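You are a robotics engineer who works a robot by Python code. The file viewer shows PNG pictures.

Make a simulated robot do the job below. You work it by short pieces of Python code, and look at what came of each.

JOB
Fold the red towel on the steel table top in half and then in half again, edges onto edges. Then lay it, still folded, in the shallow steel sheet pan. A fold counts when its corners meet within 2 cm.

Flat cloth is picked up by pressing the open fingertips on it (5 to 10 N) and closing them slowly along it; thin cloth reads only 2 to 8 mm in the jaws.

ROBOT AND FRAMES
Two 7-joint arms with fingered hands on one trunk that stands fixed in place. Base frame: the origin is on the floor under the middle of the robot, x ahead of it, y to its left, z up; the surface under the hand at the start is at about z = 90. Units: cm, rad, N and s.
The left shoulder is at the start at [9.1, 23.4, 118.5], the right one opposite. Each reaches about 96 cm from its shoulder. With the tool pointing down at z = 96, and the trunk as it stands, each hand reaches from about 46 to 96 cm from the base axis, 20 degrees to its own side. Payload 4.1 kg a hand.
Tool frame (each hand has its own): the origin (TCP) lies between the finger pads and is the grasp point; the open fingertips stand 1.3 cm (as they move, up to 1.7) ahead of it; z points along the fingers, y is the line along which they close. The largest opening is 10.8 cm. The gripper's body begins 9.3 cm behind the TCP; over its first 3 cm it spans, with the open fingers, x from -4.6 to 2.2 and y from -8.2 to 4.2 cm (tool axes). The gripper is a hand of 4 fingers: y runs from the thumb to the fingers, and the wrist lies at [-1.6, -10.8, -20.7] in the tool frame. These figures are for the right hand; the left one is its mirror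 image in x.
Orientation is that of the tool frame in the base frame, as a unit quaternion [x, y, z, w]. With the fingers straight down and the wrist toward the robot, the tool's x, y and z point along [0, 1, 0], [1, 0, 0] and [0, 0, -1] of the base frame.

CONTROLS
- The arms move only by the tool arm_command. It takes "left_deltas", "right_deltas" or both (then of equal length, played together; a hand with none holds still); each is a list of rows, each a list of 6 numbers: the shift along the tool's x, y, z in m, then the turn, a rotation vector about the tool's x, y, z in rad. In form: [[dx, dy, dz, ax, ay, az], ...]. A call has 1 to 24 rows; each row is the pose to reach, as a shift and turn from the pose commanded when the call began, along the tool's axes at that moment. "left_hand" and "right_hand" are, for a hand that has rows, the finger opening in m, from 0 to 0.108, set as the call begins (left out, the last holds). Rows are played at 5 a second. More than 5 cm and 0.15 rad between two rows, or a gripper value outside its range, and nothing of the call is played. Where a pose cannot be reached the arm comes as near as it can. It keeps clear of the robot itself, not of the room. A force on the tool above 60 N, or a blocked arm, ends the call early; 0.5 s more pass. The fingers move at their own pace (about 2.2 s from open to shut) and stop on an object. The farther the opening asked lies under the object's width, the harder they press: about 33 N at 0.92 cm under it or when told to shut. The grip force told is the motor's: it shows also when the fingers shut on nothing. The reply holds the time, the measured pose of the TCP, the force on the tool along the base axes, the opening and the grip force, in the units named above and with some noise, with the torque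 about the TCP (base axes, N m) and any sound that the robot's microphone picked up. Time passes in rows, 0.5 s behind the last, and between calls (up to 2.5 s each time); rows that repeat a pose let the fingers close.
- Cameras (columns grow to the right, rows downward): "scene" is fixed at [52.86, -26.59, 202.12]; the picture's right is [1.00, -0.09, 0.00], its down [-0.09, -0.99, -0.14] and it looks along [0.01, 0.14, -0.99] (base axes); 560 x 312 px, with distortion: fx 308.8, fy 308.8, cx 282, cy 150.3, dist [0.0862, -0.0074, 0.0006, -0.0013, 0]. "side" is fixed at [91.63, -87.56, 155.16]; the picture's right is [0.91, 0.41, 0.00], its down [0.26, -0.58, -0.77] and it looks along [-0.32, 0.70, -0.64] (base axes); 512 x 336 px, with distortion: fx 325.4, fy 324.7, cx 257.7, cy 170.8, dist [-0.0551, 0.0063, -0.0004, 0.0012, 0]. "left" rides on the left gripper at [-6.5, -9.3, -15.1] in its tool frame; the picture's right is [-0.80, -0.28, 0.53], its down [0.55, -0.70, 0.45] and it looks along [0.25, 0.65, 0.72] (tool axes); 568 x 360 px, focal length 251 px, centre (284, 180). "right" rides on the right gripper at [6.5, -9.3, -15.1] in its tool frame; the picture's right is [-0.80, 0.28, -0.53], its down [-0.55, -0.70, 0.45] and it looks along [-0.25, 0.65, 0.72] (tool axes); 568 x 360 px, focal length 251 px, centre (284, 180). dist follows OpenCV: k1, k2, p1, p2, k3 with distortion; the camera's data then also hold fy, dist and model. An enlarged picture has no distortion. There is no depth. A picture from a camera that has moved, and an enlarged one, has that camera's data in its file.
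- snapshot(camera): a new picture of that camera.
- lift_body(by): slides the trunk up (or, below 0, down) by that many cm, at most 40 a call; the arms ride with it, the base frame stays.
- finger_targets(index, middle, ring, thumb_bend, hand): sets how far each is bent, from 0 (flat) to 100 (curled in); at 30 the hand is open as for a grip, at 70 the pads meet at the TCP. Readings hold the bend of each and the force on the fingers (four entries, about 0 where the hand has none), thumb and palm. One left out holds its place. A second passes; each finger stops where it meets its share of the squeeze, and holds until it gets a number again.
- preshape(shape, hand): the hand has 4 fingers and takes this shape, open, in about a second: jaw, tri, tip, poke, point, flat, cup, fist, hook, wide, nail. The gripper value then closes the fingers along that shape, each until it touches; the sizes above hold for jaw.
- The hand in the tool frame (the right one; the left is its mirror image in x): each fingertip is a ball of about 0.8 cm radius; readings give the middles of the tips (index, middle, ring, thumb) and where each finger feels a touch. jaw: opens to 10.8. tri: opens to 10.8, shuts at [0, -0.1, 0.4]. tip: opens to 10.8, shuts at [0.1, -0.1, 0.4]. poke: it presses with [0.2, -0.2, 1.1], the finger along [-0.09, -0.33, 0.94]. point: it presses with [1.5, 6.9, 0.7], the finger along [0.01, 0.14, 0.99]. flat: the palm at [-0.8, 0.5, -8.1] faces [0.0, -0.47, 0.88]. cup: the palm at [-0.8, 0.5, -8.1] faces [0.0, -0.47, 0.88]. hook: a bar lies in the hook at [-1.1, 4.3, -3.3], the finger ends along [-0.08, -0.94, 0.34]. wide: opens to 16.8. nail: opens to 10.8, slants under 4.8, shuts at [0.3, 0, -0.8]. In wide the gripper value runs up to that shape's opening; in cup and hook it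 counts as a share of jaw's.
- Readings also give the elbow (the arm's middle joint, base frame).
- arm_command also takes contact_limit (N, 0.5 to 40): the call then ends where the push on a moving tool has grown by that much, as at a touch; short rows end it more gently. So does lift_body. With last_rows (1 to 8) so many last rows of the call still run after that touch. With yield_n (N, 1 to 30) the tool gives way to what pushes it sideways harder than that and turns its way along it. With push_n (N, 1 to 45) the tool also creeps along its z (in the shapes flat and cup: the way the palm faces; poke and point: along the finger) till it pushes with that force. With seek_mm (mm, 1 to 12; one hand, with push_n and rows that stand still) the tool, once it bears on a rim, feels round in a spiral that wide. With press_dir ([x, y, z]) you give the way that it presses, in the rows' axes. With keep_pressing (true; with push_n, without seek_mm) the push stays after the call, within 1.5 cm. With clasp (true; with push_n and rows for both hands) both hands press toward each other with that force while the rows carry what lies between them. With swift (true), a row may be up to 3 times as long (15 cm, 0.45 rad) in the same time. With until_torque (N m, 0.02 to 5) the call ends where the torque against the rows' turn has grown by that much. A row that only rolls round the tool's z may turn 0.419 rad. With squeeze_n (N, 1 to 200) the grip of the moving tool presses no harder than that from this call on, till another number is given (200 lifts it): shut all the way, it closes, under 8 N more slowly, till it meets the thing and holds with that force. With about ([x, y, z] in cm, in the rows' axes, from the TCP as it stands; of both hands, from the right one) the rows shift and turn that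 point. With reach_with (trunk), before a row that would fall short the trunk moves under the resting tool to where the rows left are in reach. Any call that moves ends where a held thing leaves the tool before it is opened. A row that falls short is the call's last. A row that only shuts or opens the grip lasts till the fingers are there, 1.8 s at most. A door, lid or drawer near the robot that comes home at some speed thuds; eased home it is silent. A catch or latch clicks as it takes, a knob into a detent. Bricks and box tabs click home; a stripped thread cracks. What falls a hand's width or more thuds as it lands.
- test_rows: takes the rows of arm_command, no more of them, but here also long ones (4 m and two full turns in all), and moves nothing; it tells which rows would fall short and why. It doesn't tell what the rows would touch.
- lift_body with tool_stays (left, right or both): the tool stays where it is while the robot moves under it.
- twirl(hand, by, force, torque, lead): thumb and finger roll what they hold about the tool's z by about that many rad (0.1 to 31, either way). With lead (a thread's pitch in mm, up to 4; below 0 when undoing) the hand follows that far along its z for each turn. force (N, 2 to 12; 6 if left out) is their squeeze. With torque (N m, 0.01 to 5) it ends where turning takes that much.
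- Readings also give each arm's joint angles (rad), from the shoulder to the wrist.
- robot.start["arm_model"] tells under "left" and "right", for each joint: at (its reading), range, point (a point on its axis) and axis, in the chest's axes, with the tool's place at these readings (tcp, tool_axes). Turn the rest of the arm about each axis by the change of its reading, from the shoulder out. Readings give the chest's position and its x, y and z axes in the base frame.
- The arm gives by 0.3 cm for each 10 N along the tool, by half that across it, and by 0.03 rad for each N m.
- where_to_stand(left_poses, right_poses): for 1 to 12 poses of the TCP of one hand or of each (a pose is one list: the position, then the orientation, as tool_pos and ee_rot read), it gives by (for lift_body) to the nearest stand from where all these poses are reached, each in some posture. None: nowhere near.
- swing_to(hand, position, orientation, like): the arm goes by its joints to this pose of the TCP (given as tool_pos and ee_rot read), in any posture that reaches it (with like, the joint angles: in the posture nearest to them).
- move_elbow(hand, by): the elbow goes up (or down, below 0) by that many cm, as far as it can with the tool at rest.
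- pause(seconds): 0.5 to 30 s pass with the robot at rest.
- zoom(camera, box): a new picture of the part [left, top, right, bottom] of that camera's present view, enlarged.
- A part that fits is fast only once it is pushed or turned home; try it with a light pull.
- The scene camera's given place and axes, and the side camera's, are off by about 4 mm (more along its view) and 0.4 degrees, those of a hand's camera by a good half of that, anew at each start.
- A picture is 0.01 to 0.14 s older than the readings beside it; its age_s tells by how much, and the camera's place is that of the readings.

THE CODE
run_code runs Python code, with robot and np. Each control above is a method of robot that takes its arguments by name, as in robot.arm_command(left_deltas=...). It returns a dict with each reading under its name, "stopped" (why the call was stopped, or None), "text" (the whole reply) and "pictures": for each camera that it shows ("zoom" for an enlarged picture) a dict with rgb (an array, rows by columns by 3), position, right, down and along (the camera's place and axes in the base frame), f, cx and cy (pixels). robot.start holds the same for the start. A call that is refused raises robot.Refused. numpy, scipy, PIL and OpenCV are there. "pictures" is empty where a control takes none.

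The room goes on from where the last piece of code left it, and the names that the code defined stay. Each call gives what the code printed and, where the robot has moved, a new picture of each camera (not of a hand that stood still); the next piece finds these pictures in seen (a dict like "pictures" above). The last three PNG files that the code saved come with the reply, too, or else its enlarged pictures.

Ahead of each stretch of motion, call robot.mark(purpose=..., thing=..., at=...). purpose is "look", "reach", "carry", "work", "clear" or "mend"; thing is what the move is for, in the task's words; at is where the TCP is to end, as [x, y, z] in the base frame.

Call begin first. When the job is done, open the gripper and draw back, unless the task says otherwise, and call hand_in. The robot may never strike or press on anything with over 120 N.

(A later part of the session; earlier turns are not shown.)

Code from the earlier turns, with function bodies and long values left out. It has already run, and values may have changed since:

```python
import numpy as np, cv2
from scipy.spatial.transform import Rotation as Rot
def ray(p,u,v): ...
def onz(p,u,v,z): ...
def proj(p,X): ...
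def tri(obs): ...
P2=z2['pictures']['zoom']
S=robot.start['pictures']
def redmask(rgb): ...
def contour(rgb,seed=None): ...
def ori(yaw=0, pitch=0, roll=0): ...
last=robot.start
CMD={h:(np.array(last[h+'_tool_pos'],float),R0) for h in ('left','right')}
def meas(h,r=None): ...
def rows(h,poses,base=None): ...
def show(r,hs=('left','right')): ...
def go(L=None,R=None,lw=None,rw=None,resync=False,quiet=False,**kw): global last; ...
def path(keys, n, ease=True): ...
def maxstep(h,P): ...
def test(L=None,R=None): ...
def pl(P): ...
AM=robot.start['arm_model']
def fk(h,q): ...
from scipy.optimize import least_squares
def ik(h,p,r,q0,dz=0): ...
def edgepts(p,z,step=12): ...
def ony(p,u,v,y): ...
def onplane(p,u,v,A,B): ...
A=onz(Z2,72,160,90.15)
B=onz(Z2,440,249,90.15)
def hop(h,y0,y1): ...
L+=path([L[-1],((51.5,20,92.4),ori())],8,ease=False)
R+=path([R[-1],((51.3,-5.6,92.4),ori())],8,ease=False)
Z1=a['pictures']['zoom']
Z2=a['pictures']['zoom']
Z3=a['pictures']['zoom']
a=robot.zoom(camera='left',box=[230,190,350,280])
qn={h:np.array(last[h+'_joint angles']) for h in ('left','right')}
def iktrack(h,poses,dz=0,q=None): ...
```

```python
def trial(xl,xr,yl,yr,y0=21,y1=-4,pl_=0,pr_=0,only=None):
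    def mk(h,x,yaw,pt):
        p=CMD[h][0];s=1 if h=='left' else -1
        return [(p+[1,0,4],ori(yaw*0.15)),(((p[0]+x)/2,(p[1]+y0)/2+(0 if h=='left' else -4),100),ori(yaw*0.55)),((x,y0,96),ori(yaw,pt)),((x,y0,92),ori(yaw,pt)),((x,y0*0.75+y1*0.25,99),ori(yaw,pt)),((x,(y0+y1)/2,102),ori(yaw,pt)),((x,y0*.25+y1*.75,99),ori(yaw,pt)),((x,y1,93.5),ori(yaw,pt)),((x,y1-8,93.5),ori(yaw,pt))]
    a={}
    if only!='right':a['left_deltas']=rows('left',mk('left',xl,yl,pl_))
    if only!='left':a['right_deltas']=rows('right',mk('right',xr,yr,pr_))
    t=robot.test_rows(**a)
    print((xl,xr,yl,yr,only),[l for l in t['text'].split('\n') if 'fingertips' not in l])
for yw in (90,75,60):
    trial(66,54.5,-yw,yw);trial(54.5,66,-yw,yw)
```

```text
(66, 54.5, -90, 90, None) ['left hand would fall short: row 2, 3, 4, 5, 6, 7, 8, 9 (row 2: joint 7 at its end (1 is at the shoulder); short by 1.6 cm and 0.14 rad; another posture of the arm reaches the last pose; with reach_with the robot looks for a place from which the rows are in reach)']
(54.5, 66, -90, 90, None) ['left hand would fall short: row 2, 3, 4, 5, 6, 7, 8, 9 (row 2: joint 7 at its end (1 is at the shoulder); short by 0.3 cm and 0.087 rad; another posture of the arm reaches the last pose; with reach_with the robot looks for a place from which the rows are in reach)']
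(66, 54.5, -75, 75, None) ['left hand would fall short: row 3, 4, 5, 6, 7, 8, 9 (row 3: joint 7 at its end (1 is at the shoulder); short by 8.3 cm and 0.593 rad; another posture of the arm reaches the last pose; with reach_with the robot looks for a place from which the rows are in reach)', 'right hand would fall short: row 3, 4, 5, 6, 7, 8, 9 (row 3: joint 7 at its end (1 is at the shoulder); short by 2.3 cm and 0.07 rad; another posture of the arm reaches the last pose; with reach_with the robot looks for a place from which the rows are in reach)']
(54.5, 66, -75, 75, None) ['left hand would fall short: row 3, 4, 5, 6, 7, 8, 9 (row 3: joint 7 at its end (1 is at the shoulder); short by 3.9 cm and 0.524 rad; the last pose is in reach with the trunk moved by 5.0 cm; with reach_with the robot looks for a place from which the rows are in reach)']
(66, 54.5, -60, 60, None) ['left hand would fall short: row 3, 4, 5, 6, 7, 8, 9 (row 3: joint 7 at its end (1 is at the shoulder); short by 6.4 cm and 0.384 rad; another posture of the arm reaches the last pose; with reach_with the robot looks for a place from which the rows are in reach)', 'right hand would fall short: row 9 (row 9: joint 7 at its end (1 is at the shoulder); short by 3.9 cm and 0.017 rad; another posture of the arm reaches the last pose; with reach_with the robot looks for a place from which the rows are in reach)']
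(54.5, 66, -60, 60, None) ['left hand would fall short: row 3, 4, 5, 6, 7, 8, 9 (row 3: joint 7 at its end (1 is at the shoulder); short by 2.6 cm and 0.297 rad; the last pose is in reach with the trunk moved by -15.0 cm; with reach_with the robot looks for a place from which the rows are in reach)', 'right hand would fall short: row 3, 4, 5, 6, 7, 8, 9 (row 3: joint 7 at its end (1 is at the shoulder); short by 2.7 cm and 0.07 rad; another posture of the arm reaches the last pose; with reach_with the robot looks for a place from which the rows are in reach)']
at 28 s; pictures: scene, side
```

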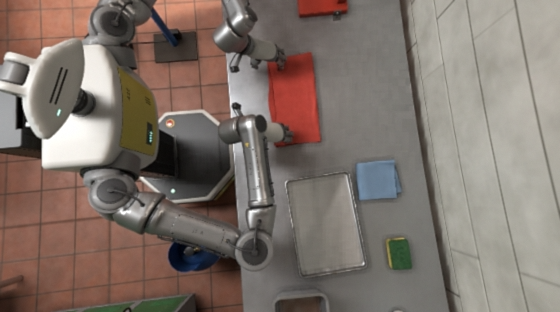

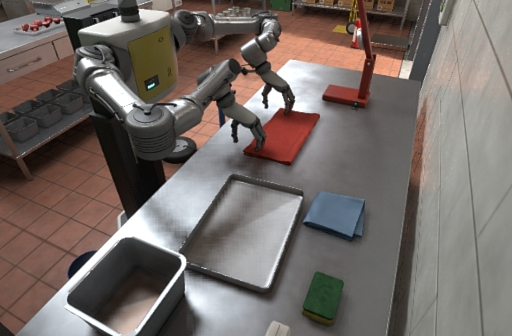

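```python
rng=np.random.default_rng(0)
def ik0(h,p,r,q0,dz=0,w=0.01,m=0.03):
    ch=np.array([0.5,-0.05,116.72+dz]);lo,hi=np.array(AM[h]['range']).T
    def f(q):
        x,R,_=fk(h,q)
        return np.r_[x+ch-np.array(p),20*Rot.from_matrix(R@r.as_matrix().T).as_rotvec(),w*(q-q0)]
    s=least_squares(f,np.clip(q0,lo+m+.001,hi-m-.001),bounds=(lo+m,hi-m),max_nfev=40)
    return s.x,np.linalg.norm(s.fun[:6]),fk(h,s.x)[2][3]+ch
def allsol(h,p,r,dz=0,n=30):
    lo,hi=np.array(AM[h]['range']).T;out=[]
    for i in range(n):
        q0=np.array([rng.uniform(0.5,2.4),rng.uniform(0,1.6),rng.uniform(-2.5,0),1.8,rng.uniform(-2.8,2.8),rng.uniform(-1.5,1.5),rng.uniform(-3,3)])
        q,e,el=ik0(h,p,r,q0,dz)
        if e<0.05: out.append((q,el,np.min(np.minimum(q-lo,hi-q))))
    out.sort(key=lambda o:(np.sign(o[0][5]),o[1][2]))
    return out
import time;t0=time.time()
for x in (54.5,66):
    print('x',x)
    for q,el,m in allsol('left',(x,21.5,92),ori(-90)): print(q,el,round(m,2))
print(time.time()-t0)
```

```text
x 54.5
[ 0.64  0.91 -0.38  2.05  1.63 -1.52 -0.58] [ 29.86  50.91 100.51] 0.47
[ 0.79  1.11 -0.66  2.05  1.77 -1.25 -0.62] [ 30.02  54.29 108.3 ] 0.46
[ 0.85  1.16 -0.75  2.05  1.8  -1.18 -0.63] [ 30.17  54.79 110.55] 0.46
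[ 0.9   1.19 -0.83  2.05  1.83 -1.13 -0.65] [ 30.31  55.04 112.28] 0.46
[ 0.95  1.22 -0.9   2.05  1.86 -1.08 -0.66] [ 30.46  55.17 113.88] 0.46
[ 1.25  1.3  -1.3   2.05  2.01 -0.87 -0.75] [ 31.41  54.63 121.16] 0.46
[ 1.3   1.31 -1.37  2.05  2.04 -0.84 -0.77] [ 31.59  54.38 122.22] 0.47
[ 1.7   1.27 -1.87  2.01  2.32 -0.64 -0.99] [ 33.33  50.98 130.16] 0.5
[ 1.75  1.25 -1.94  2.    2.38 -0.62 -1.04] [ 33.62  50.29 131.19] 0.48
[ 1.79  1.24 -1.98  1.99  2.43 -0.6  -1.07] [ 33.86  49.71 131.97] 0.43
[ 1.86  1.2  -2.08  1.98  2.53 -0.57 -1.16] [ 34.35  48.45 133.49] 0.33
[ 1.12  1.25 -1.28  1.69 -1.    0.98  1.99] [ 31.72  54.53 117.09] 0.83
[ 1.13  1.25 -1.3   1.69 -0.99  0.98  1.98] [ 31.74  54.52 117.33] 0.83
[ 1.15  1.25 -1.32  1.69 -0.98  0.96  1.97] [ 31.8   54.49 117.76] 0.82
[ 1.23  1.27 -1.46  1.7  -0.91  0.91  1.93] [ 32.04  54.27 119.7 ] 0.81
[ 1.46  1.28 -1.81  1.73 -0.7   0.77  1.78] [ 32.78  53.12 124.48] 0.76
[ 1.46  1.28 -1.81  1.73 -0.7   0.77  1.78] [ 32.78  53.12 124.48] 0.76
[ 1.56  1.27 -1.96  1.75 -0.59  0.72  1.7 ] [ 33.14  52.35 126.51] 0.61
[ 1.63  1.26 -2.06  1.76 -0.52  0.69  1.63] [ 33.41  51.73 127.86] 0.51
[ 1.66  1.26 -2.1   1.77 -0.48  0.67  1.6 ] [ 33.52  51.46 128.4 ] 0.47
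[ 1.67  1.25 -2.11  1.77 -0.47  0.67  1.6 ] [ 33.55  51.37 128.56] 0.45
[ 1.85  1.19 -2.4   1.82 -0.17  0.59  1.35] [ 34.48  48.78 132.61] 0.16
x 66
[ 0.82  0.66 -0.31  1.58  1.49 -1.71 -0.81] [37.3  42.34 99.88] 0.3
[ 0.88  0.79 -0.5   1.59  1.63 -1.54 -0.8 ] [ 37.15  45.52 103.69] 0.46
[ 0.96  0.89 -0.67  1.59  1.74 -1.41 -0.82] [ 37.19  47.44 107.38] 0.6
[ 1.06  0.97 -0.87  1.59  1.87 -1.27 -0.85] [ 37.37  48.62 111.39] 0.73
[ 1.16  1.03 -1.05  1.58  1.97 -1.17 -0.89] [ 37.65  48.98 114.87] 0.84
[ 1.24  1.05 -1.18  1.58  2.05 -1.1  -0.93] [ 37.9   48.9  117.27] 0.81
[ 1.27  1.06 -1.22  1.57  2.08 -1.08 -0.95] [ 38.    48.81 118.1 ] 0.78
[ 1.68  1.02 -1.85  1.5   2.57 -0.85 -1.26] [ 39.81  44.56 128.23] 0.29
[ 1.68  1.02 -1.85  1.5   2.58 -0.85 -1.26] [ 39.83  44.5  128.31] 0.28
[ 1.72  1.01 -1.92  1.48  2.64 -0.84 -1.31] [ 40.06  43.74 129.2 ] 0.22
[ 1.73  1.   -1.94  1.48  2.67 -0.83 -1.33] [ 40.17  43.38 129.58] 0.19
[ 1.03  0.91 -0.88  1.17 -1.23  1.35  1.9 ] [ 38.07  47.12 109.25] 0.66
[ 1.21  1.01 -1.3   1.21 -0.92  1.15  1.8 ] [ 38.42  48.15 115.28] 0.85
[ 1.35  1.04 -1.58  1.24 -0.71  1.04  1.71] [ 38.78  47.89 119.15] 0.96
[ 1.6   1.03 -2.04  1.31 -0.33  0.9   1.49] [ 39.59  45.91 125.31] 0.52
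[ 1.85  0.91 -2.54  1.42  0.2   0.82  1.13] [ 40.91  40.8  131.81] 0.03
3.3549585342407227
at 28 s; pictures: none, as the robot has not moved
```

```python
from scipy.optimize import minimize
def bestmargin(h,p,r,dz,q0):
    ch=np.array([0.5,-0.05,116.72+dz]);lo,hi=np.array(AM[h]['range']).T
    def ce(z):
        x,R,_=fk(h,z[:7]);return np.r_[(x+ch-np.array(p))/20,Rot.from_matrix(R@r.as_matrix().T).as_rotvec()]
    s=minimize(lambda z:-z[7],np.r_[q0,0],method='SLSQP',constraints=[dict(type='eq',fun=ce),dict(type='ineq',fun=lambda z:np.r_[z[:7]-lo-z[7],hi-z[:7]-z[7]])],options=dict(maxiter=60))
    return s.x[:7],s.x[7] if np.linalg.norm(ce(s.x))<1e-3 else -9,fk(h,s.x[:7])[2][3]+ch
qs=np.array([1.9,0.5,-2.4,1.4,-2.6,-0.6,-1.9])
for dz in (0,8,14,20,25):
    for h,yaw in (('left',-90),('left',-80),('right',90),('right',80)):
        for x in (54.5,66):
            o=[bestmargin(h,(x,y,z),ori(yaw),dz,qs) for y,z in ((22,97),(22,91.5),(7,102),(-4,93),(-13,93))]
            print(dz,h,yaw,x,[round(float(m),2) for q,m,el in o],o[1][0],o[1][2])
```

```text
0 left -90 54.5 [-0.04, -0.01, 0.1, 0.22, 0.27] [ 2.12  0.9  -2.58  1.78 -2.87 -0.61 -1.92] [ 37.98  37.96 140.06]
0 left -90 66 [0.0, 0.02, 0.08, 0.14, 0.16] [ 1.97  0.73 -2.55  1.3  -2.84 -0.89 -1.86] [ 42.8   33.29 134.87]
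0 left -80 54.5 [-0.04, -0.0, 0.1, 0.24, 0.28] [ 2.13  0.94 -2.57  1.85 -2.86 -0.47 -1.8 ] [ 37.01  39.29 140.39]
0 left -80 66 [0.0, 0.03, 0.08, 0.15, 0.16] [ 1.99  0.77 -2.54  1.38 -2.83 -0.74 -1.75] [ 41.93  34.48 135.9 ]
0 right 90 54.5 [0.27, 0.28, 0.22, 0.16, 0.07] [ 2.23  0.02 -2.29  1.29 -2.59 -0.46 -1.4 ] [ 38.46  -4.38 136.  ]
0 right 90 66 [0.15, 0.14, 0.14, 0.11, 0.07] [ 2.01 -0.09 -2.43  0.72 -2.72 -0.81 -1.26] [ 41.3   -3.48 126.97]
0 right 80 54.5 [0.28, 0.28, 0.22, 0.18, 0.09] [ 2.26  0.02 -2.28  1.37 -2.58 -0.31 -1.26] [ 37.73  -4.16 137.04]
0 right 80 66 [0.15, 0.14, 0.14, 0.12, 0.07] [ 2.07 -0.07 -2.42  0.86 -2.72 -0.64 -1.13] [ 40.71  -3.47 129.2 ]
8 left -90 54.5 [0.0, 0.04, 0.13, 0.24, 0.27] [ 1.93  0.85 -2.53  1.71 -2.82 -0.53 -2.05] [ 41.43  37.95 141.99]
8 left -90 66 [0.03, 0.05, 0.09, 0.15, 0.15] [ 1.81  0.67 -2.52  1.22 -2.81 -0.83 -1.95] [ 45.    33.   137.05]
8 left -80 54.5 [0.02, 0.06, 0.15, 0.27, 0.29] [ 1.92  0.9  -2.5   1.77 -2.8  -0.4  -1.96] [ 40.54  39.61 142.15]
8 left -80 66 [0.04, 0.07, 0.1, 0.16, 0.16] [ 1.83  0.72 -2.5   1.31 -2.8  -0.68 -1.84] [ 44.31  34.34 138.05]
8 right 90 54.5 [0.27, 0.26, 0.24, 0.19, 0.11] [ 2.07 -0.05 -2.3   1.22 -2.6  -0.39 -1.47] [ 40.76  -3.89 137.85]
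8 right 90 66 [0.13, 0.11, 0.15, 0.12, 0.09] [ 1.85 -0.16 -2.46  0.6  -2.76 -0.78 -1.3 ] [ 41.89  -3.05 128.4 ]
8 right 80 54.5 [0.28, 0.28, 0.26, 0.22, 0.14] [ 2.1  -0.04 -2.29  1.3  -2.58 -0.23 -1.34] [ 40.39  -3.8  138.81]
8 right 80 66 [0.14, 0.12, 0.16, 0.14, 0.1] [ 1.91 -0.14 -2.45  0.76 -2.74 -0.59 -1.17] [ 41.74  -3.1  130.93]
14 left -90 54.5 [0.04, 0.08, 0.15, 0.25, 0.26] [ 1.78  0.8  -2.49  1.63 -2.78 -0.5  -2.14] [ 43.39  37.75 142.88]
14 left -90 66 [0.05, 0.07, 0.11, 0.14, 0.14] [ 1.69  0.62 -2.5   1.13 -2.79 -0.82 -2.  ] [ 46.15  32.51 138.03]
14 left -80 54.5 [0.07, 0.11, 0.18, 0.29, 0.3] [ 1.77  0.86 -2.45  1.69 -2.75 -0.37 -2.06] [ 42.51  39.63 142.93]
14 left -80 66 [0.07, 0.09, 0.12, 0.16, 0.15] [ 1.7   0.67 -2.47  1.22 -2.77 -0.67 -1.91] [ 45.6   33.95 139.07]
14 right 90 54.5 [0.26, 0.24, 0.25, 0.21, 0.14] [ 1.94 -0.1  -2.33  1.14 -2.62 -0.35 -1.51] [ 41.81  -3.59 138.64]
14 right 90 66 [0.1, 0.06, 0.15, 0.13, 0.1] [ 1.68 -0.24 -2.51  0.41 -2.8  -0.81 -1.3 ] [ 41.18  -2.61 127.67]
14 right 80 54.5 [0.28, 0.26, 0.28, 0.25, 0.18] [ 1.96 -0.09 -2.31  1.21 -2.6  -0.2  -1.39] [ 41.66  -3.6  139.56]
14 right 80 66 [0.12, 0.08, 0.16, 0.15, 0.12] [ 1.77 -0.2  -2.48  0.62 -2.78 -0.59 -1.18] [ 41.69  -2.81 131.13]
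20 left -90 54.5 [0.08, 0.11, 0.18, 0.25, 0.25] [ 1.64  0.75 -2.45  1.51 -2.75 -0.5  -2.21] [ 44.69  37.3  143.44]
20 left -90 66 [0.07, 0.08, 0.12, 0.13, 0.11] [ 1.56  0.56 -2.48  0.99 -2.78 -0.82 -2.04] [ 46.71  31.71 138.45]
20 left -80 54.5 [0.12, 0.16, 0.21, 0.3, 0.29] [ 1.62  0.8  -2.41  1.57 -2.71 -0.36 -2.16] [ 43.82  39.33 143.44]
20 left -80 66 [0.09, 0.11, 0.14, 0.16, 0.13] [ 1.57  0.61 -2.45  1.09 -2.75 -0.67 -1.96] [ 46.32  33.23 139.59]
20 right 90 54.5 [0.24, 0.2, 0.26, 0.22, 0.17] [ 1.8  -0.16 -2.36  1.01 -2.66 -0.35 -1.53] [ 42.07  -3.31 138.95]
20 right 90 66 [0.05, -1.7, 0.15, 0.13, 0.11] [ 1.29 -0.22 -1.13  0.36 -4.56 -0.9  -1.02] [ 40.23  -5.23 124.98]
20 right 80 54.5 [0.26, 0.23, 0.29, 0.27, 0.22] [ 1.82 -0.15 -2.34  1.1  -2.64 -0.18 -1.42] [ 42.11  -3.39 139.89]
20 right 80 66 [0.08, 0.01, 0.17, 0.16, 0.14] [ 1.55 -0.29 -2.55  0.35 -2.85 -0.66 -1.16] [ 39.96  -2.4  129.11]
25 left -90 54.5 [0.11, 0.13, 0.19, 0.24, 0.23] [ 1.52  0.69 -2.43  1.4  -2.73 -0.51 -2.27] [ 45.25  36.64 143.71]
25 left -90 66 [0.08, 0.09, 0.12, 0.12, 0.07] [ 1.44  0.49 -2.47  0.84 -2.77 -0.85 -2.06] [ 46.54  30.7  138.25]
25 left -80 54.5 [0.15, 0.19, 0.24, 0.29, 0.27] [ 1.5   0.75 -2.38  1.46 -2.68 -0.38 -2.22] [ 44.4   38.75 143.72]
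25 left -80 66 [0.11, 0.13, 0.15, 0.15, 0.1] [ 1.46  0.54 -2.44  0.95 -2.73 -0.69 -1.99] [ 46.36  32.28 139.6 ]
25 right 90 54.5 [0.21, 0.16, 0.26, 0.22, 0.18] [ 1.67 -0.22 -2.4   0.88 -2.7  -0.36 -1.53] [ 41.5   -3.08 138.8 ]
25 right 90 66 [-1.28, -9.0, 0.14, 0.12, 0.11] [ 1.21 -0.23 -1.01  0.34 -4.72 -0.88 -1.05] [ 39.42  -5.76 127.63]
25 right 80 54.5 [0.23, 0.19, 0.3, 0.28, 0.24] [ 1.69 -0.2  -2.38  0.97 -2.68 -0.2  -1.42] [ 41.71  -3.18 139.85]
25 right 80 66 [0.02, -9.0, 0.16, 0.16, 0.15] [ 1.2  -0.24 -1.15  0.37 -4.7  -0.75 -0.85] [ 38.82  -5.44 126.85]
at 28 s; pictures: none, as the robot has not moved
```

```python
robot.mark(purpose='clear',thing='red towel, first fold done',at=[51.5,20,107.4])
last=robot.lift_body(by=15);show(last);print(last['chest position'])
for h in ('left','right'): CMD[h]=(CMD[h][0]+[0,0,15],CMD[h][1])
for yw in (90,82):
    trial(65.8,54.6,-yw,yw)
```

```text
t 30.1 stopped None
left [51.59, 20.09, 107.46] [0.707, 0.707, -0.001, 0.001] F [-0.8, 0.1, -0.2] w 6.81 gf 0.0 ff [0.0, 0.0, 0.1, 0.0, 0.1, 0.0] elb [32.03, 54.0, 128.85]
   tips [[-0.91, 4.19, 0.42], [0.93, 4.21, 0.31], [2.8, 4.35, 0.06], [0.49, -4.37, 0.28]] q [1.002, 1.176, -0.901, 2.265, -2.241, 1.464, -1.876]
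right [51.34, -5.39, 107.28] [0.706, 0.708, 0.0, 0.0] F [-0.2, 0.6, 0.6] w 6.87 gf 0.1 ff [0.0, 0.1, 0.1, 0.0, 0.0, 0.0] elb [43.54, -40.01, 130.35]
   tips [[0.9, 4.15, 0.41], [-0.86, 4.22, 0.5], [-2.78, 4.41, -0.06], [-0.56, -4.31, 0.41]] q [1.302, 0.778, -1.157, 2.155, -2.286, 1.648, -1.58]
[0.66, 0.13, 131.75]
(65.8, 54.6, -90, 90, None) ['left hand would fall short: row 9 (row 9: the arm would meet the other arm; short by 6.8 cm and 0.0 rad; another posture of the arm reaches the last pose; with reach_with the robot looks for a place from which the rows are in reach)']
(65.8, 54.6, -82, 82, None) ['left hand would fall short: row 8, 9 (row 8: the arm would meet the other arm; short by 1.0 cm and 0.0 rad; another posture of the arm reaches the last pose; with reach_with the robot looks for a place from which the rows are in reach)']
at 30 s; pictures: scene, right, left, side
```

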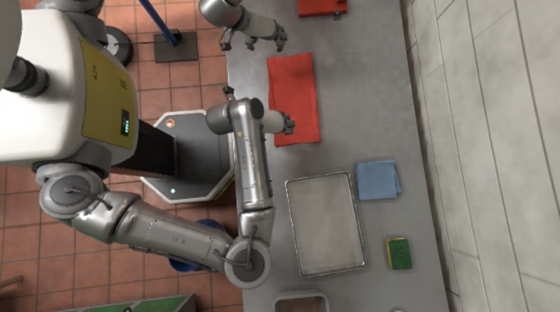

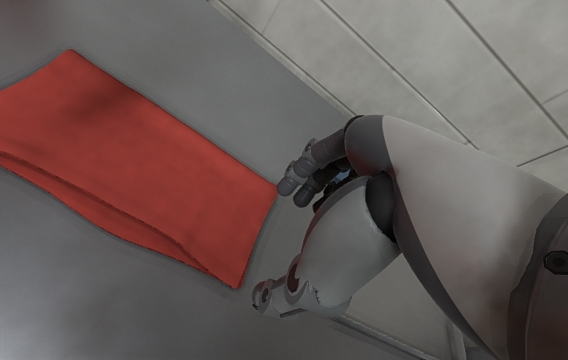

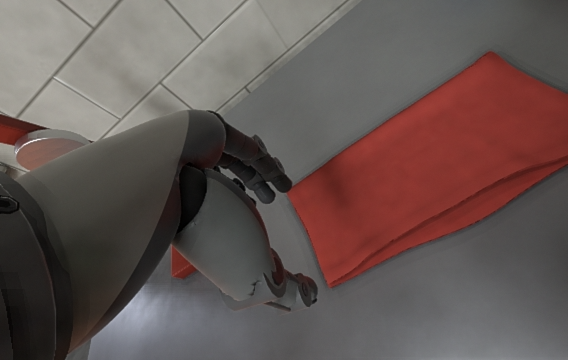

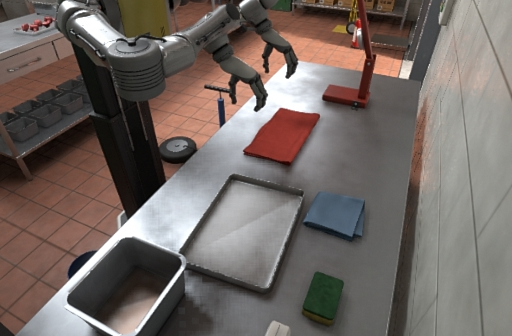

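```python
Lp,Rp=seen['left'],seen['right']
a=robot.zoom(camera='scene',box=[245,45,345,150]);Za=a['pictures']['zoom']
a=robot.zoom(camera='left',box=[270,175,420,300]);Zb=a['pictures']['zoom']
a=robot.zoom(camera='right',box=[170,170,320,300]);Zc=a['pictures']['zoom']
for n,p in (('scene',Za),('L',Zb),('R',Zc)):
    c=contour(p['rgb']);ap=cv2.approxPolyDP(c,2,True)[:,0]
    print(n)
    for q in ap.tolist(): print('  ',q,onz(p,q[0],q[1],90.7)[:2])
```

```text
scene
   [327, 21] [68.75 26.1 ]
   [315, 21] [67.23 26.24]
   [258, 33] [59.83 25.3 ]
   [197, 38] [52.04 25.35]
   [202, 106] [51.9  16.29]
   [200, 164] [50.99  8.79]
   [203, 191] [51.06  5.3 ]
   [230, 193] [54.38  4.74]
   [243, 197] [55.93  4.08]
   [253, 205] [57.07  2.95]
   [264, 205] [58.43  2.82]
   [266, 223] [58.45  0.53]
   [278, 223] [59.93  0.39]
   [282, 236] [60.26 -1.29]
   [281, 241] [60.07 -1.9 ]
   [274, 243] [59.19 -2.07]
   [277, 260] [59.35 -4.23]
   [269, 266] [58.3  -4.88]
   [253, 267] [56.33 -4.83]
   [244, 258] [55.34 -3.61]
   [229, 264] [53.44 -4.18]
   [217, 264] [51.97 -4.05]
   [217, 297] [51.61 -8.13]
   [222, 299] [52.19 -8.43]
   [222, 303] [52.15 -8.92]
   [260, 297] [56.83 -8.61]
   [264, 293] [57.36 -8.17]
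   [343, 289] [67.02 -8.57]
   [357, 285] [68.77 -8.23]
   [334, 56] [69.13 21.34]
L
   [115, 51] [68.32 25.03]
   [177, 172] [59.47 24.29]
   [223, 291] [53.18 24.39]
   [239, 325] [51.58 24.29]
   [290, 304] [51.38 21.8 ]
   [384, 253] [51.45 17.27]
   [464, 214] [51.36 13.75]
   [567, 176] [50.87  9.81]
   [567, 0] [56.99  5.37]
   [179, 0] [68.84 20.23]
   [132, 33] [68.74 23.63]
   [131, 30] [68.98 23.62]
   [127, 41] [68.45 24.11]
R
   [0, 0] [58.39  8.11]
   [0, 213] [50.41  2.54]
   [113, 256] [50.96 -2.18]
   [216, 305] [51.15 -7.14]
   [255, 329] [51.02 -9.24]
   [261, 324] [51.33 -9.41]
   [271, 325] [51.49 -9.87]
   [308, 204] [57.48 -9.26]
   [342, 125] [62.57 -9.31]
   [375, 65] [67.43 -9.77]
   [371, 50] [68.22 -9.16]
   [375, 38] [69.2 -9.1]
   [370, 42] [68.71 -8.9 ]
   [348, 31] [68.45 -7.35]
   [303, 0] [68.48 -4.05]
at 30 s; pictures: 092_zoom.png, 093_zoom.png, 094_zoom.png
```

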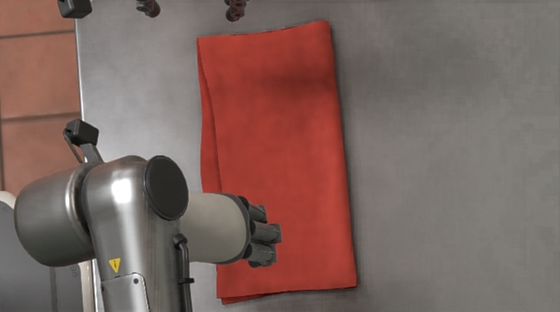

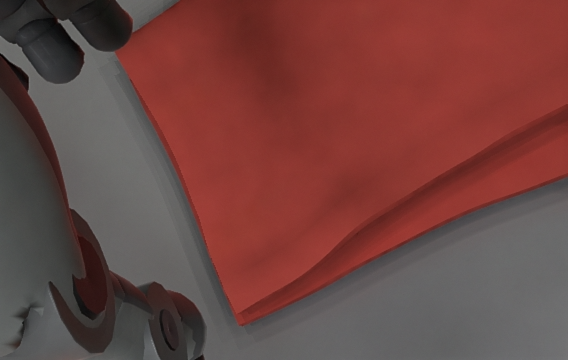

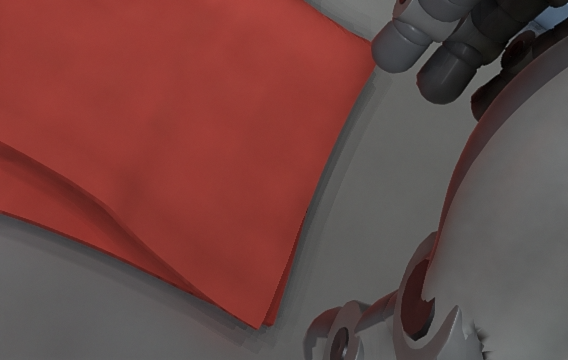

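```python
L=path([CMD['left'],((58.5,20.8,103),ori(-42)),((64.5,21.1,98.5),ori(-80)),((65.8,21.1,95),ori(-90))],18)
R=path([CMD['right'],((52.5,5,104),ori(40)),((54.4,17.5,98.5),ori(82)),((54.8,20.65,95),ori(90))],18)
print(maxstep('left',L),maxstep('right',R))
def ext(x,y0,yaw): return [((x,y0,91.6),ori(yaw)),((x,y0-5,98),ori(yaw)),((x,10,101),ori(yaw)),((x,4,97),ori(yaw)),((x,-1,93.5),ori(yaw))]
t=robot.test_rows(left_deltas=rows('left',L+ext(65.8,21.1,-90)),right_deltas=rows('right',R+ext(54.8,20.65,90)));print(t['text'])
print({k:v for k,v in t.items() if k not in('text','pictures')})
# press lever position
print(tri([(P2,0,0)][:0]+[(S['side'],365.5,63),(S['scene'],345,0)]))
print('platen',tri([(seen['left'] if 'left' in seen else Lp,50,148),(S['side'],358,35)]))
```

```text
(np.float64(1.4507754919544762), 0.1254886120457744) (np.float64(2.245236923888999), 0.12535921119606822)
every row is in reach
left fingertips at the last pose, as now bent (base frame): [[64.9, -5.1, 93.2], [66.7, -5.1, 93.2], [68.6, -5.2, 93.6], [66.3, 3.4, 93.3]]
right fingertips at the last pose, as now bent (base frame): [[53.9, 3.4, 93.0], [55.7, 3.4, 93.0], [57.6, 3.5, 93.4], [55.3, -5.1, 93.1]]
{'stopped': None, 'every row is in reach': '', 'left fingertips at the last pose, as now bent (base frame)': [[64.9, -5.1, 93.2], [66.7, -5.1, 93.2], [68.6, -5.2, 93.6], [66.3, 3.4, 93.3]], 'right fingertips at the last pose, as now bent (base frame)': [[53.9, 3.4, 93.0], [55.7, 3.4, 93.0], [57.6, 3.5, 93.4], [55.3, -5.1, 93.1]]}
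(array([ 79.22,  33.04, 110.63]), [0.88, 0.88])
platen (array([ 74.26,  43.07, 117.37]), [0.13, 0.13])
at 30 s; pictures: scene, side
```

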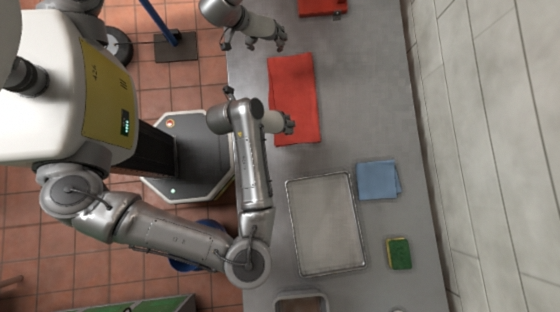

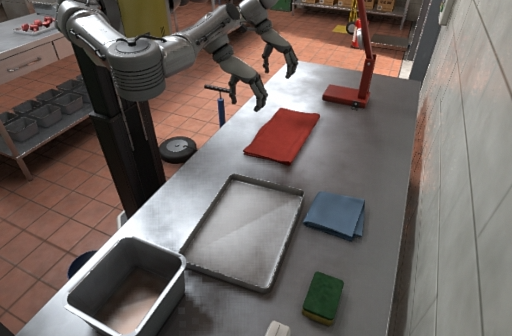

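```python
a=robot.zoom(camera='left',box=[0,95,130,185]);Zb=a['pictures']['zoom']
a=robot.zoom(camera='side',box=[320,0,410,110]);Zc=a['pictures']['zoom']
print(Zb['rgb'].shape,Zc['rgb'].shape)
import glob;print(sorted(glob.glob('/workdir/runs/start0/*'))[:120])
```

```text
(360, 568, 3) (333, 512, 3)
['/workdir/runs/start0/now.json', '/workdir/runs/start0/pics', '/workdir/runs/start0/printed.txt']
at 30 s; pictures: 097_zoom.png, 098_zoom.png
```

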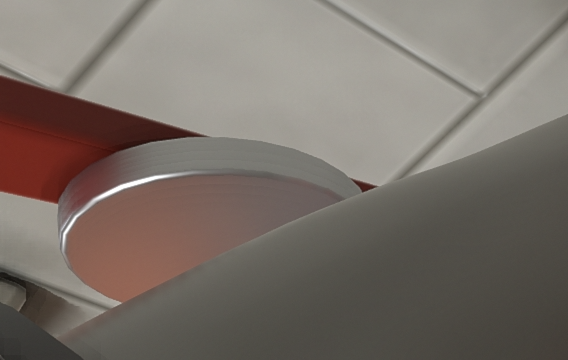

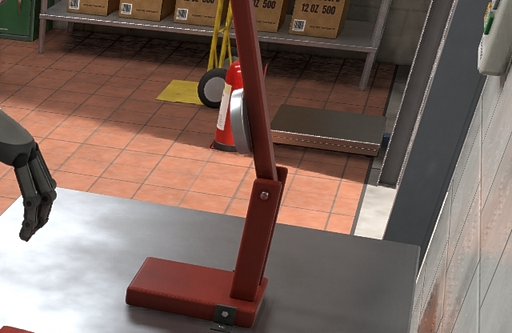

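```python
X,e=tri([(Zb,208,245),(Zc,235,121)]);print(X,e)
d=np.linalg.norm(X-Zb['position']);print('diam',300/Zb['f']*d, 'from side',64/Zc['f']*np.linalg.norm(X-Zc['position']))
print('base corners',onz(Zc,126,303,90),onz(Zc,252,328,90),onz(Zc,148,258,92.8),onz(Zc,268,278,92.8))
q,m,el=bestmargin('left',(65.8,21.1,95),ori(-90),15,qs)
print(q,m,fk('left',q)[2]+[0.5,0,131.7])
for p,r in L[::3]+[L[-1],((65.8,21.1,91.6),ori(-90)),((65.8,16,98),ori(-90))]:
    print(p,'j7',p+r.apply([1.6,-10.8,-20.7]),'j6',p+r.apply([1.6,-14.1,-25.1]))
```

```text
[ 74.54  44.32 116.09] [0.36, 0.36]
diam 13.461405663566865 from side 9.373645180453922
base corners [64.75 39.23 90.  ] [82.98 39.2  90.  ] [64.99 49.46 92.8 ] [82.82 50.02 92.8 ]
[ 1.75  0.64 -2.5   1.19 -2.8  -0.8  -1.97] 0.06380000416807151 [[  7.06  16.61 131.75]
 [  9.19  23.21 134.2 ]
 [ 19.85  26.27 137.19]
 [ 45.79  32.41 141.38]
 [ 55.1   31.52 135.54]
 [ 67.42  31.97 115.67]
 [ 67.42  28.66 111.28]]
[ 51.89  20.06 107.17] j7 [ 41.17  22.09 127.87] j6 [ 37.87  22.22 132.27]
[ 53.97  20.34 105.94] j7 [ 43.92  24.6  126.64] j6 [ 40.73  25.43 131.04]
[ 57.05  20.68 103.98] j7 [ 48.89  27.93 124.68] j6 [ 46.12  29.73 129.08]
[ 60.64  20.94 101.69] j7 [ 55.68  30.66 122.39] j6 [ 53.76  33.35 126.79]
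[63.83 21.09 99.35] j7 [ 62.49  31.93 120.05] j6 [ 61.61  35.11 124.45]
[65.38 21.1  96.48] j7 [ 66.27  31.98 117.18] j6 [ 66.05  35.27 121.58]
[65.8 21.1 95. ] j7 [ 67.4  31.9 115.7] j6 [ 67.4  35.2 120.1]
(65.8, 21.1, 91.6) j7 [ 67.4  31.9 112.3] j6 [ 67.4  35.2 116.7]
(65.8, 16, 98) j7 [ 67.4  26.8 118.7] j6 [ 67.4  30.1 123.1]
at 30 s; pictures: none, as the robot has not moved
```

```python
robot.mark(purpose='reach',thing='left short edge of the half-folded red towel',at=[54.8,20.65,91.7])
r=go(L,R,lw=4.3,rw=4.3)
```

```text
t 36.6 stopped None
left [65.74, 21.33, 95.08] [1.0, 0.0, -0.002, 0.002] F [-0.7, 0.4, 0.2] w 4.29 gf 0.1 ff [0.0, 0.1, 0.0, 0.1, 0.1, 0.1] elb [45.37, 32.92, 141.8]
   tips [[-0.85, 2.91, 0.41], [1.01, 2.95, 0.42], [2.76, 2.97, 0.0], [0.14, -2.99, 0.28]] q [1.765, 0.661, -2.478, 1.223, -2.834, -0.784, -1.951]
right [54.62, 20.92, 95.0] [-0.001, 1.0, -0.001, 0.001] F [0.4, -0.2, 0.4] w 4.38 gf 0.1 ff [0.0, 0.1, 0.1, 0.0, 0.0, 0.0] elb [41.46, -4.5, 142.65]
   tips [[0.87, 2.88, 0.43], [-1.04, 2.95, 0.37], [-2.76, 2.94, -0.05], [-0.17, -2.9, 0.28]] q [2.014, -0.047, -2.313, 1.229, -2.59, -0.347, -1.538]
at 37 s; pictures: scene, right, left, side
```

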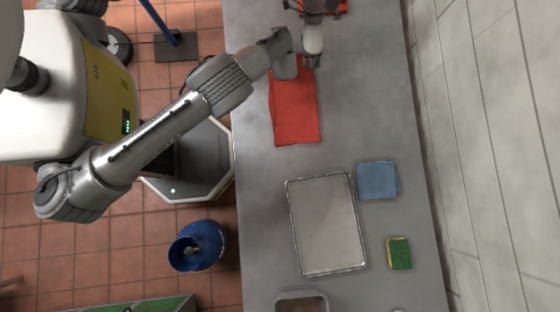

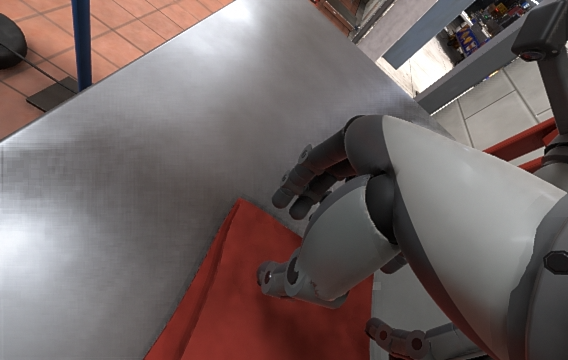

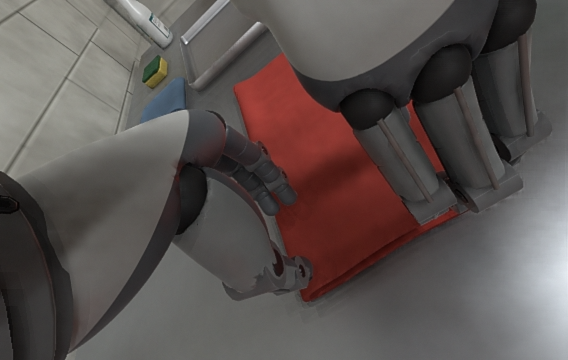

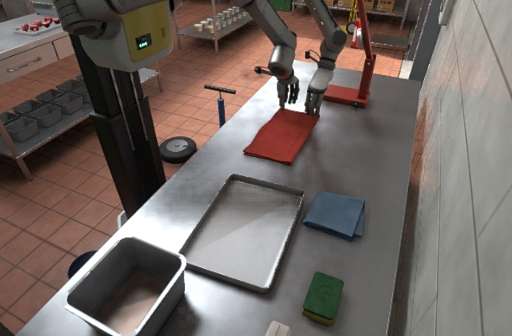

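```python
Lp,Rp=seen['left'],seen['right']
a=robot.zoom(camera='left',box=[260,180,480,320]);Zb=a['pictures']['zoom']
a=robot.zoom(camera='right',box=[190,175,340,290]);Zc=a['pictures']['zoom']
for n,p,z in (('L',Zb,90.2),('R',Zc,90.95)):
    c=contour(p['rgb']);ap=cv2.approxPolyDP(c,3,True)[:,0]
    print(n)
    for q in ap.tolist(): print('  ',q,onz(p,q[0],q[1],z)[:2])
def ext(x,y0,yaw): return [((x,y0,91.6),ori(yaw)),((x,y0-2,95),ori(yaw)),((x,y0-5,98),ori(yaw)),((x,10,101),ori(yaw)),((x,4,97),ori(yaw)),((x,-1,93.5),ori(yaw)),((x,-5,93.5),ori(yaw)),((x,-9,93.5),ori(yaw))]
t=robot.test_rows(left_deltas=rows('left',ext(65.8,21.1,-90)),right_deltas=rows('right',ext(54.8,20.65,90)));print(t['text'])
```

```text
L
   [28, 31] [68.29 12.65]
   [52, 64] [67.73 14.9 ]
   [53, 76] [67.87 15.44]
   [39, 93] [68.7  15.78]
   [73, 196] [68.67 20.44]
   [61, 195] [69.11 20.17]
   [63, 201] [69.11 20.41]
   [64, 197] [69.02 20.29]
   [78, 202] [68.55 20.73]
   [94, 194] [67.87 20.78]
   [114, 197] [67.2  21.25]
   [129, 208] [66.82 21.85]
   [138, 223] [66.71 22.45]
   [134, 257] [67.27 23.37]
   [126, 262] [67.59 23.39]
   [121, 277] [67.93 23.73]
   [102, 283] [68.64 23.61]
   [111, 309] [68.62 24.46]
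   [119, 314] [68.41 24.7 ]
   [192, 279] [65.73 24.78]
   [394, 151] [58.71 24.23]
   [539, 77] [54.56 24.29]
   [512, 88] [55.25 24.21]
   [503, 74] [55.18 23.78]
   [487, 70] [55.41 23.47]
   [487, 78] [55.55 23.67]
   [414, 117] [57.72 23.66]
   [394, 95] [57.79 22.83]
   [396, 92] [57.69 22.78]
   [383, 82] [57.81 22.33]
   [365, 57] [57.78 21.37]
   [364, 47] [57.62 21.07]
   [348, 34] [57.77 20.42]
   [326, 0] [57.66 18.96]
   [67, 0] [66.08 12.43]
   [96, 40] [65.58 15.1 ]
   [91, 57] [66.05 15.68]
   [76, 65] [66.77 15.61]
   [61, 62] [67.33 15.07]
   [37, 32] [67.9  12.99]
R
   [404, 197] [58.99 23.99]
   [360, 171] [57.29 23.93]
   [249, 92] [53.08 24.2 ]
   [202, 71] [51.56 23.95]
   [140, 170] [51.34 20.42]
   [40, 359] [51.38 15.53]
   [272, 359] [56.56 17.82]
   [271, 348] [56.44 18.05]
   [259, 337] [56.03 18.15]
   [260, 330] [55.99 18.31]
   [272, 338] [56.37 18.28]
   [273, 335] [56.37 18.36]
   [259, 316] [55.83 18.61]
   [259, 300] [55.67 18.97]
   [268, 281] [55.72 19.53]
   [280, 271] [55.95 19.93]
   [294, 267] [56.29 20.22]
   [312, 268] [56.8  20.46]
   [332, 277] [57.47 20.52]
   [356, 269] [58.11 21.09]
   [376, 236] [58.43 22.32]
   [399, 222] [59.06 23.13]
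every row is in reach
left fingertips at the last pose, as now bent (base frame): [[65.0, -11.8, 93.2], [66.8, -11.9, 93.2], [68.6, -11.9, 93.6], [66.0, -5.9, 93.3]]
right fingertips at the last pose, as now bent (base frame): [[53.9, -5.9, 93.0], [55.8, -5.9, 93.0], [57.6, -5.8, 93.4], [55.0, -11.7, 93.1]]
at 37 s; pictures: scene, side, 101_zoom.png, 102_zoom.png
```

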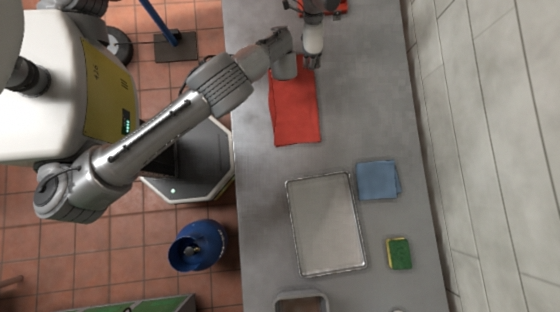

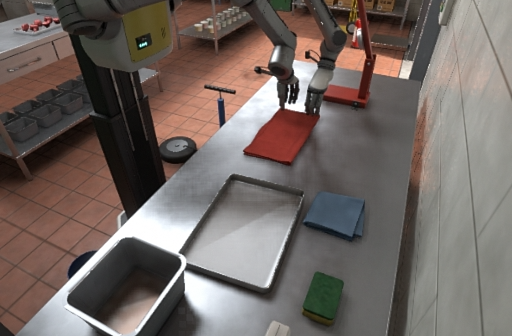

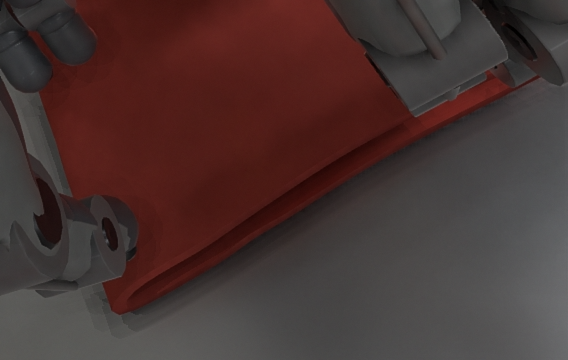

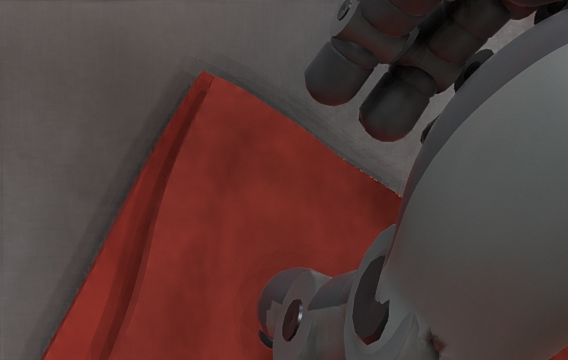

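```python
for h in ('left','right'): CMD[h]=(0.7*meas(h)[0]+0.3*CMD[h][0],CMD[h][1])
L=path([CMD['left'],((65.7,20.8,92.5),ori(-90))],4)
R=path([CMD['right'],((55.0,20.35,92.5),ori(90))],4)
r=go(L,R)
r=go([CMD['left']]*6,[CMD['right']]*6,push_n=8,resync=True)
a=robot.zoom(camera='left',box=[260,180,480,320])
a=robot.zoom(camera='right',box=[190,160,340,290])
```

```text
t 37.8 stopped None
left [65.78, 20.67, 92.54] [1.0, 0.0, -0.003, 0.002] F [-0.2, -0.4, -0.4] w 4.29 gf 0.1 ff [0.0, 0.0, 0.1, 0.1, 0.0, 0.0] elb [45.86, 32.89, 139.89]
   tips [[-0.85, 2.91, 0.41], [1.01, 2.95, 0.42], [2.76, 2.97, 0.0], [0.14, -2.99, 0.28]] q [1.702, 0.634, -2.457, 1.183, -2.834, -0.763, -1.969]
right [55.11, 20.44, 92.46] [-0.001, 1.0, -0.001, 0.001] F [-0.4, 0.3, 0.9] w 4.38 gf 0.1 ff [0.1, 0.1, 0.1, 0.0, 0.0, 0.0] elb [43.08, -5.73, 140.39]
   tips [[0.87, 2.88, 0.43], [-1.04, 2.95, 0.37], [-2.76, 2.94, -0.05], [-0.17, -2.9, 0.28]] q [1.922, -0.033, -2.267, 1.215, -2.765, -0.297, -1.454]
t 39.5 stopped None
left [65.71, 20.59, 91.79] [1.0, 0.0, -0.001, 0.002] F [-0.9, 0.7, 6.5] w 4.22 gf 0.0 ff [0.1, 0.0, 0.0, 0.0, 0.1, 0.1] elb [46.02, 32.45, 138.9]
   tips [[-0.86, 2.75, 0.48], [0.82, 2.92, 0.39], [2.76, 2.97, 0.0], [0.14, -2.99, 0.28]] q [1.681, 0.625, -2.45, 1.161, -2.838, -0.764, -1.974]
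right [55.17, 20.48, 91.73] [0.001, 1.0, 0.001, 0.001] F [-0.2, 0.3, 8.2] w 4.01 gf 0.1 ff [0.1, 0.1, 0.0, 0.1, 0.1, 0.1] elb [43.07, -5.82, 139.6]
   tips [[0.78, 2.81, 0.46], [-1.04, 2.95, 0.37], [-2.76, 2.94, -0.05], [-0.17, -2.9, 0.28]] q [1.901, -0.04, -2.269, 1.196, -2.768, -0.297, -1.461]
at 39 s; pictures: scene, right, left, side, 107_zoom.png, 108_zoom.png
```

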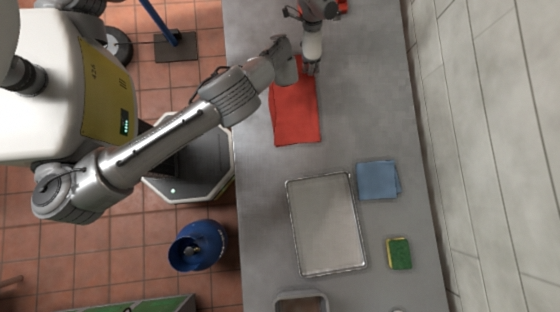

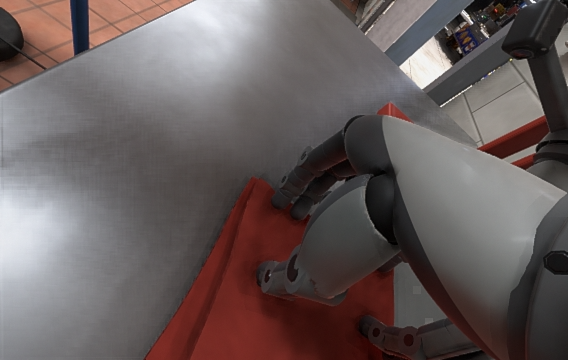

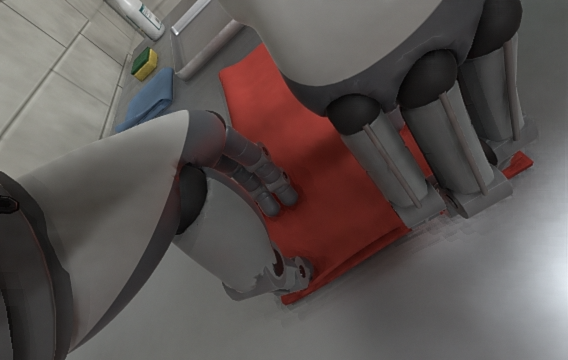

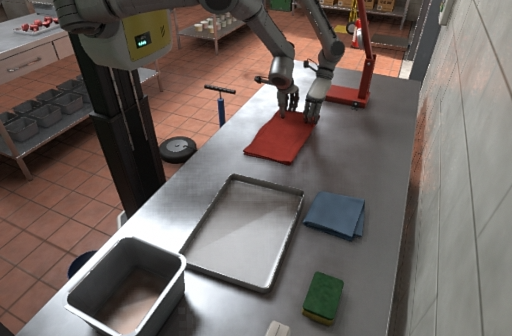

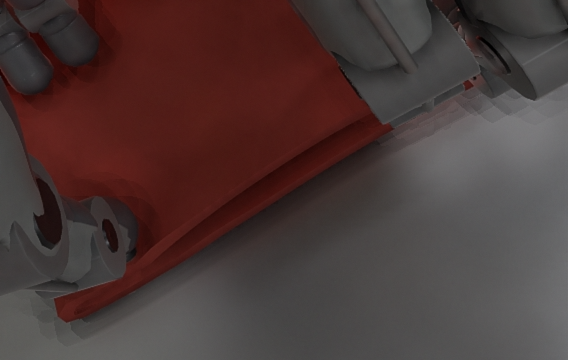

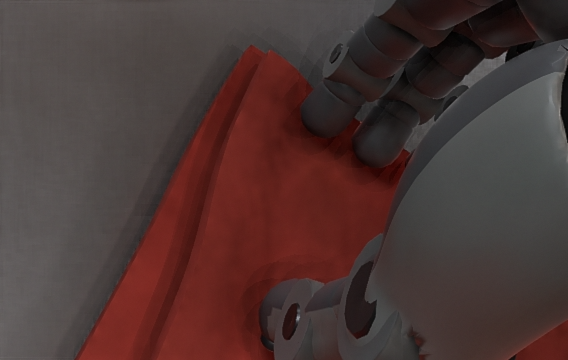

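```python
robot.mark(purpose='work',thing='pinch both layers of the red towel',at=[55.1,20.4,91.6])
r=go([CMD['left']]*4,[CMD['right']]*4,lw=2.0,rw=2.0,push_n=8,resync=True)
a=robot.zoom(camera='left',box=[240,150,500,320])
a=robot.zoom(camera='right',box=[190,160,340,290])
a=robot.zoom(camera='side',box=[240,90,340,170])
```

```text
t 40.8 stopped None
left [65.81, 20.66, 91.54] [1.0, 0.0, -0.002, 0.002] F [-1.1, 0.2, 4.4] w 1.77 gf 10.5 ff [0.1, 0.0, 0.1, 0.0, 0.0, 0.0] elb [46.18, 32.82, 138.99]
   tips [[-0.84, 1.19, 0.3], [0.99, 1.37, 0.21], [2.82, 1.33, 0.09], [-0.14, -0.91, 0.0]] q [1.679, 0.625, -2.449, 1.162, -2.838, -0.764, -1.974]
right [55.23, 20.38, 91.64] [0.002, 1.0, -0.001, 0.002] F [2.1, 0.1, 5.3] w 1.76 gf 6.4 ff [0.0, 0.1, 0.1, 0.1, 0.0, 0.0] elb [43.2, -5.82, 139.44]
   tips [[0.81, 1.17, 0.27], [-0.99, 1.47, 0.12], [-2.65, 1.32, 0.06], [0.12, -1.0, 0.1]] q [1.901, -0.042, -2.271, 1.194, -2.77, -0.297, -1.461]
at 41 s; pictures: scene, right, left, side, 111_zoom.png, 112_zoom.png, 113_zoom.png
```

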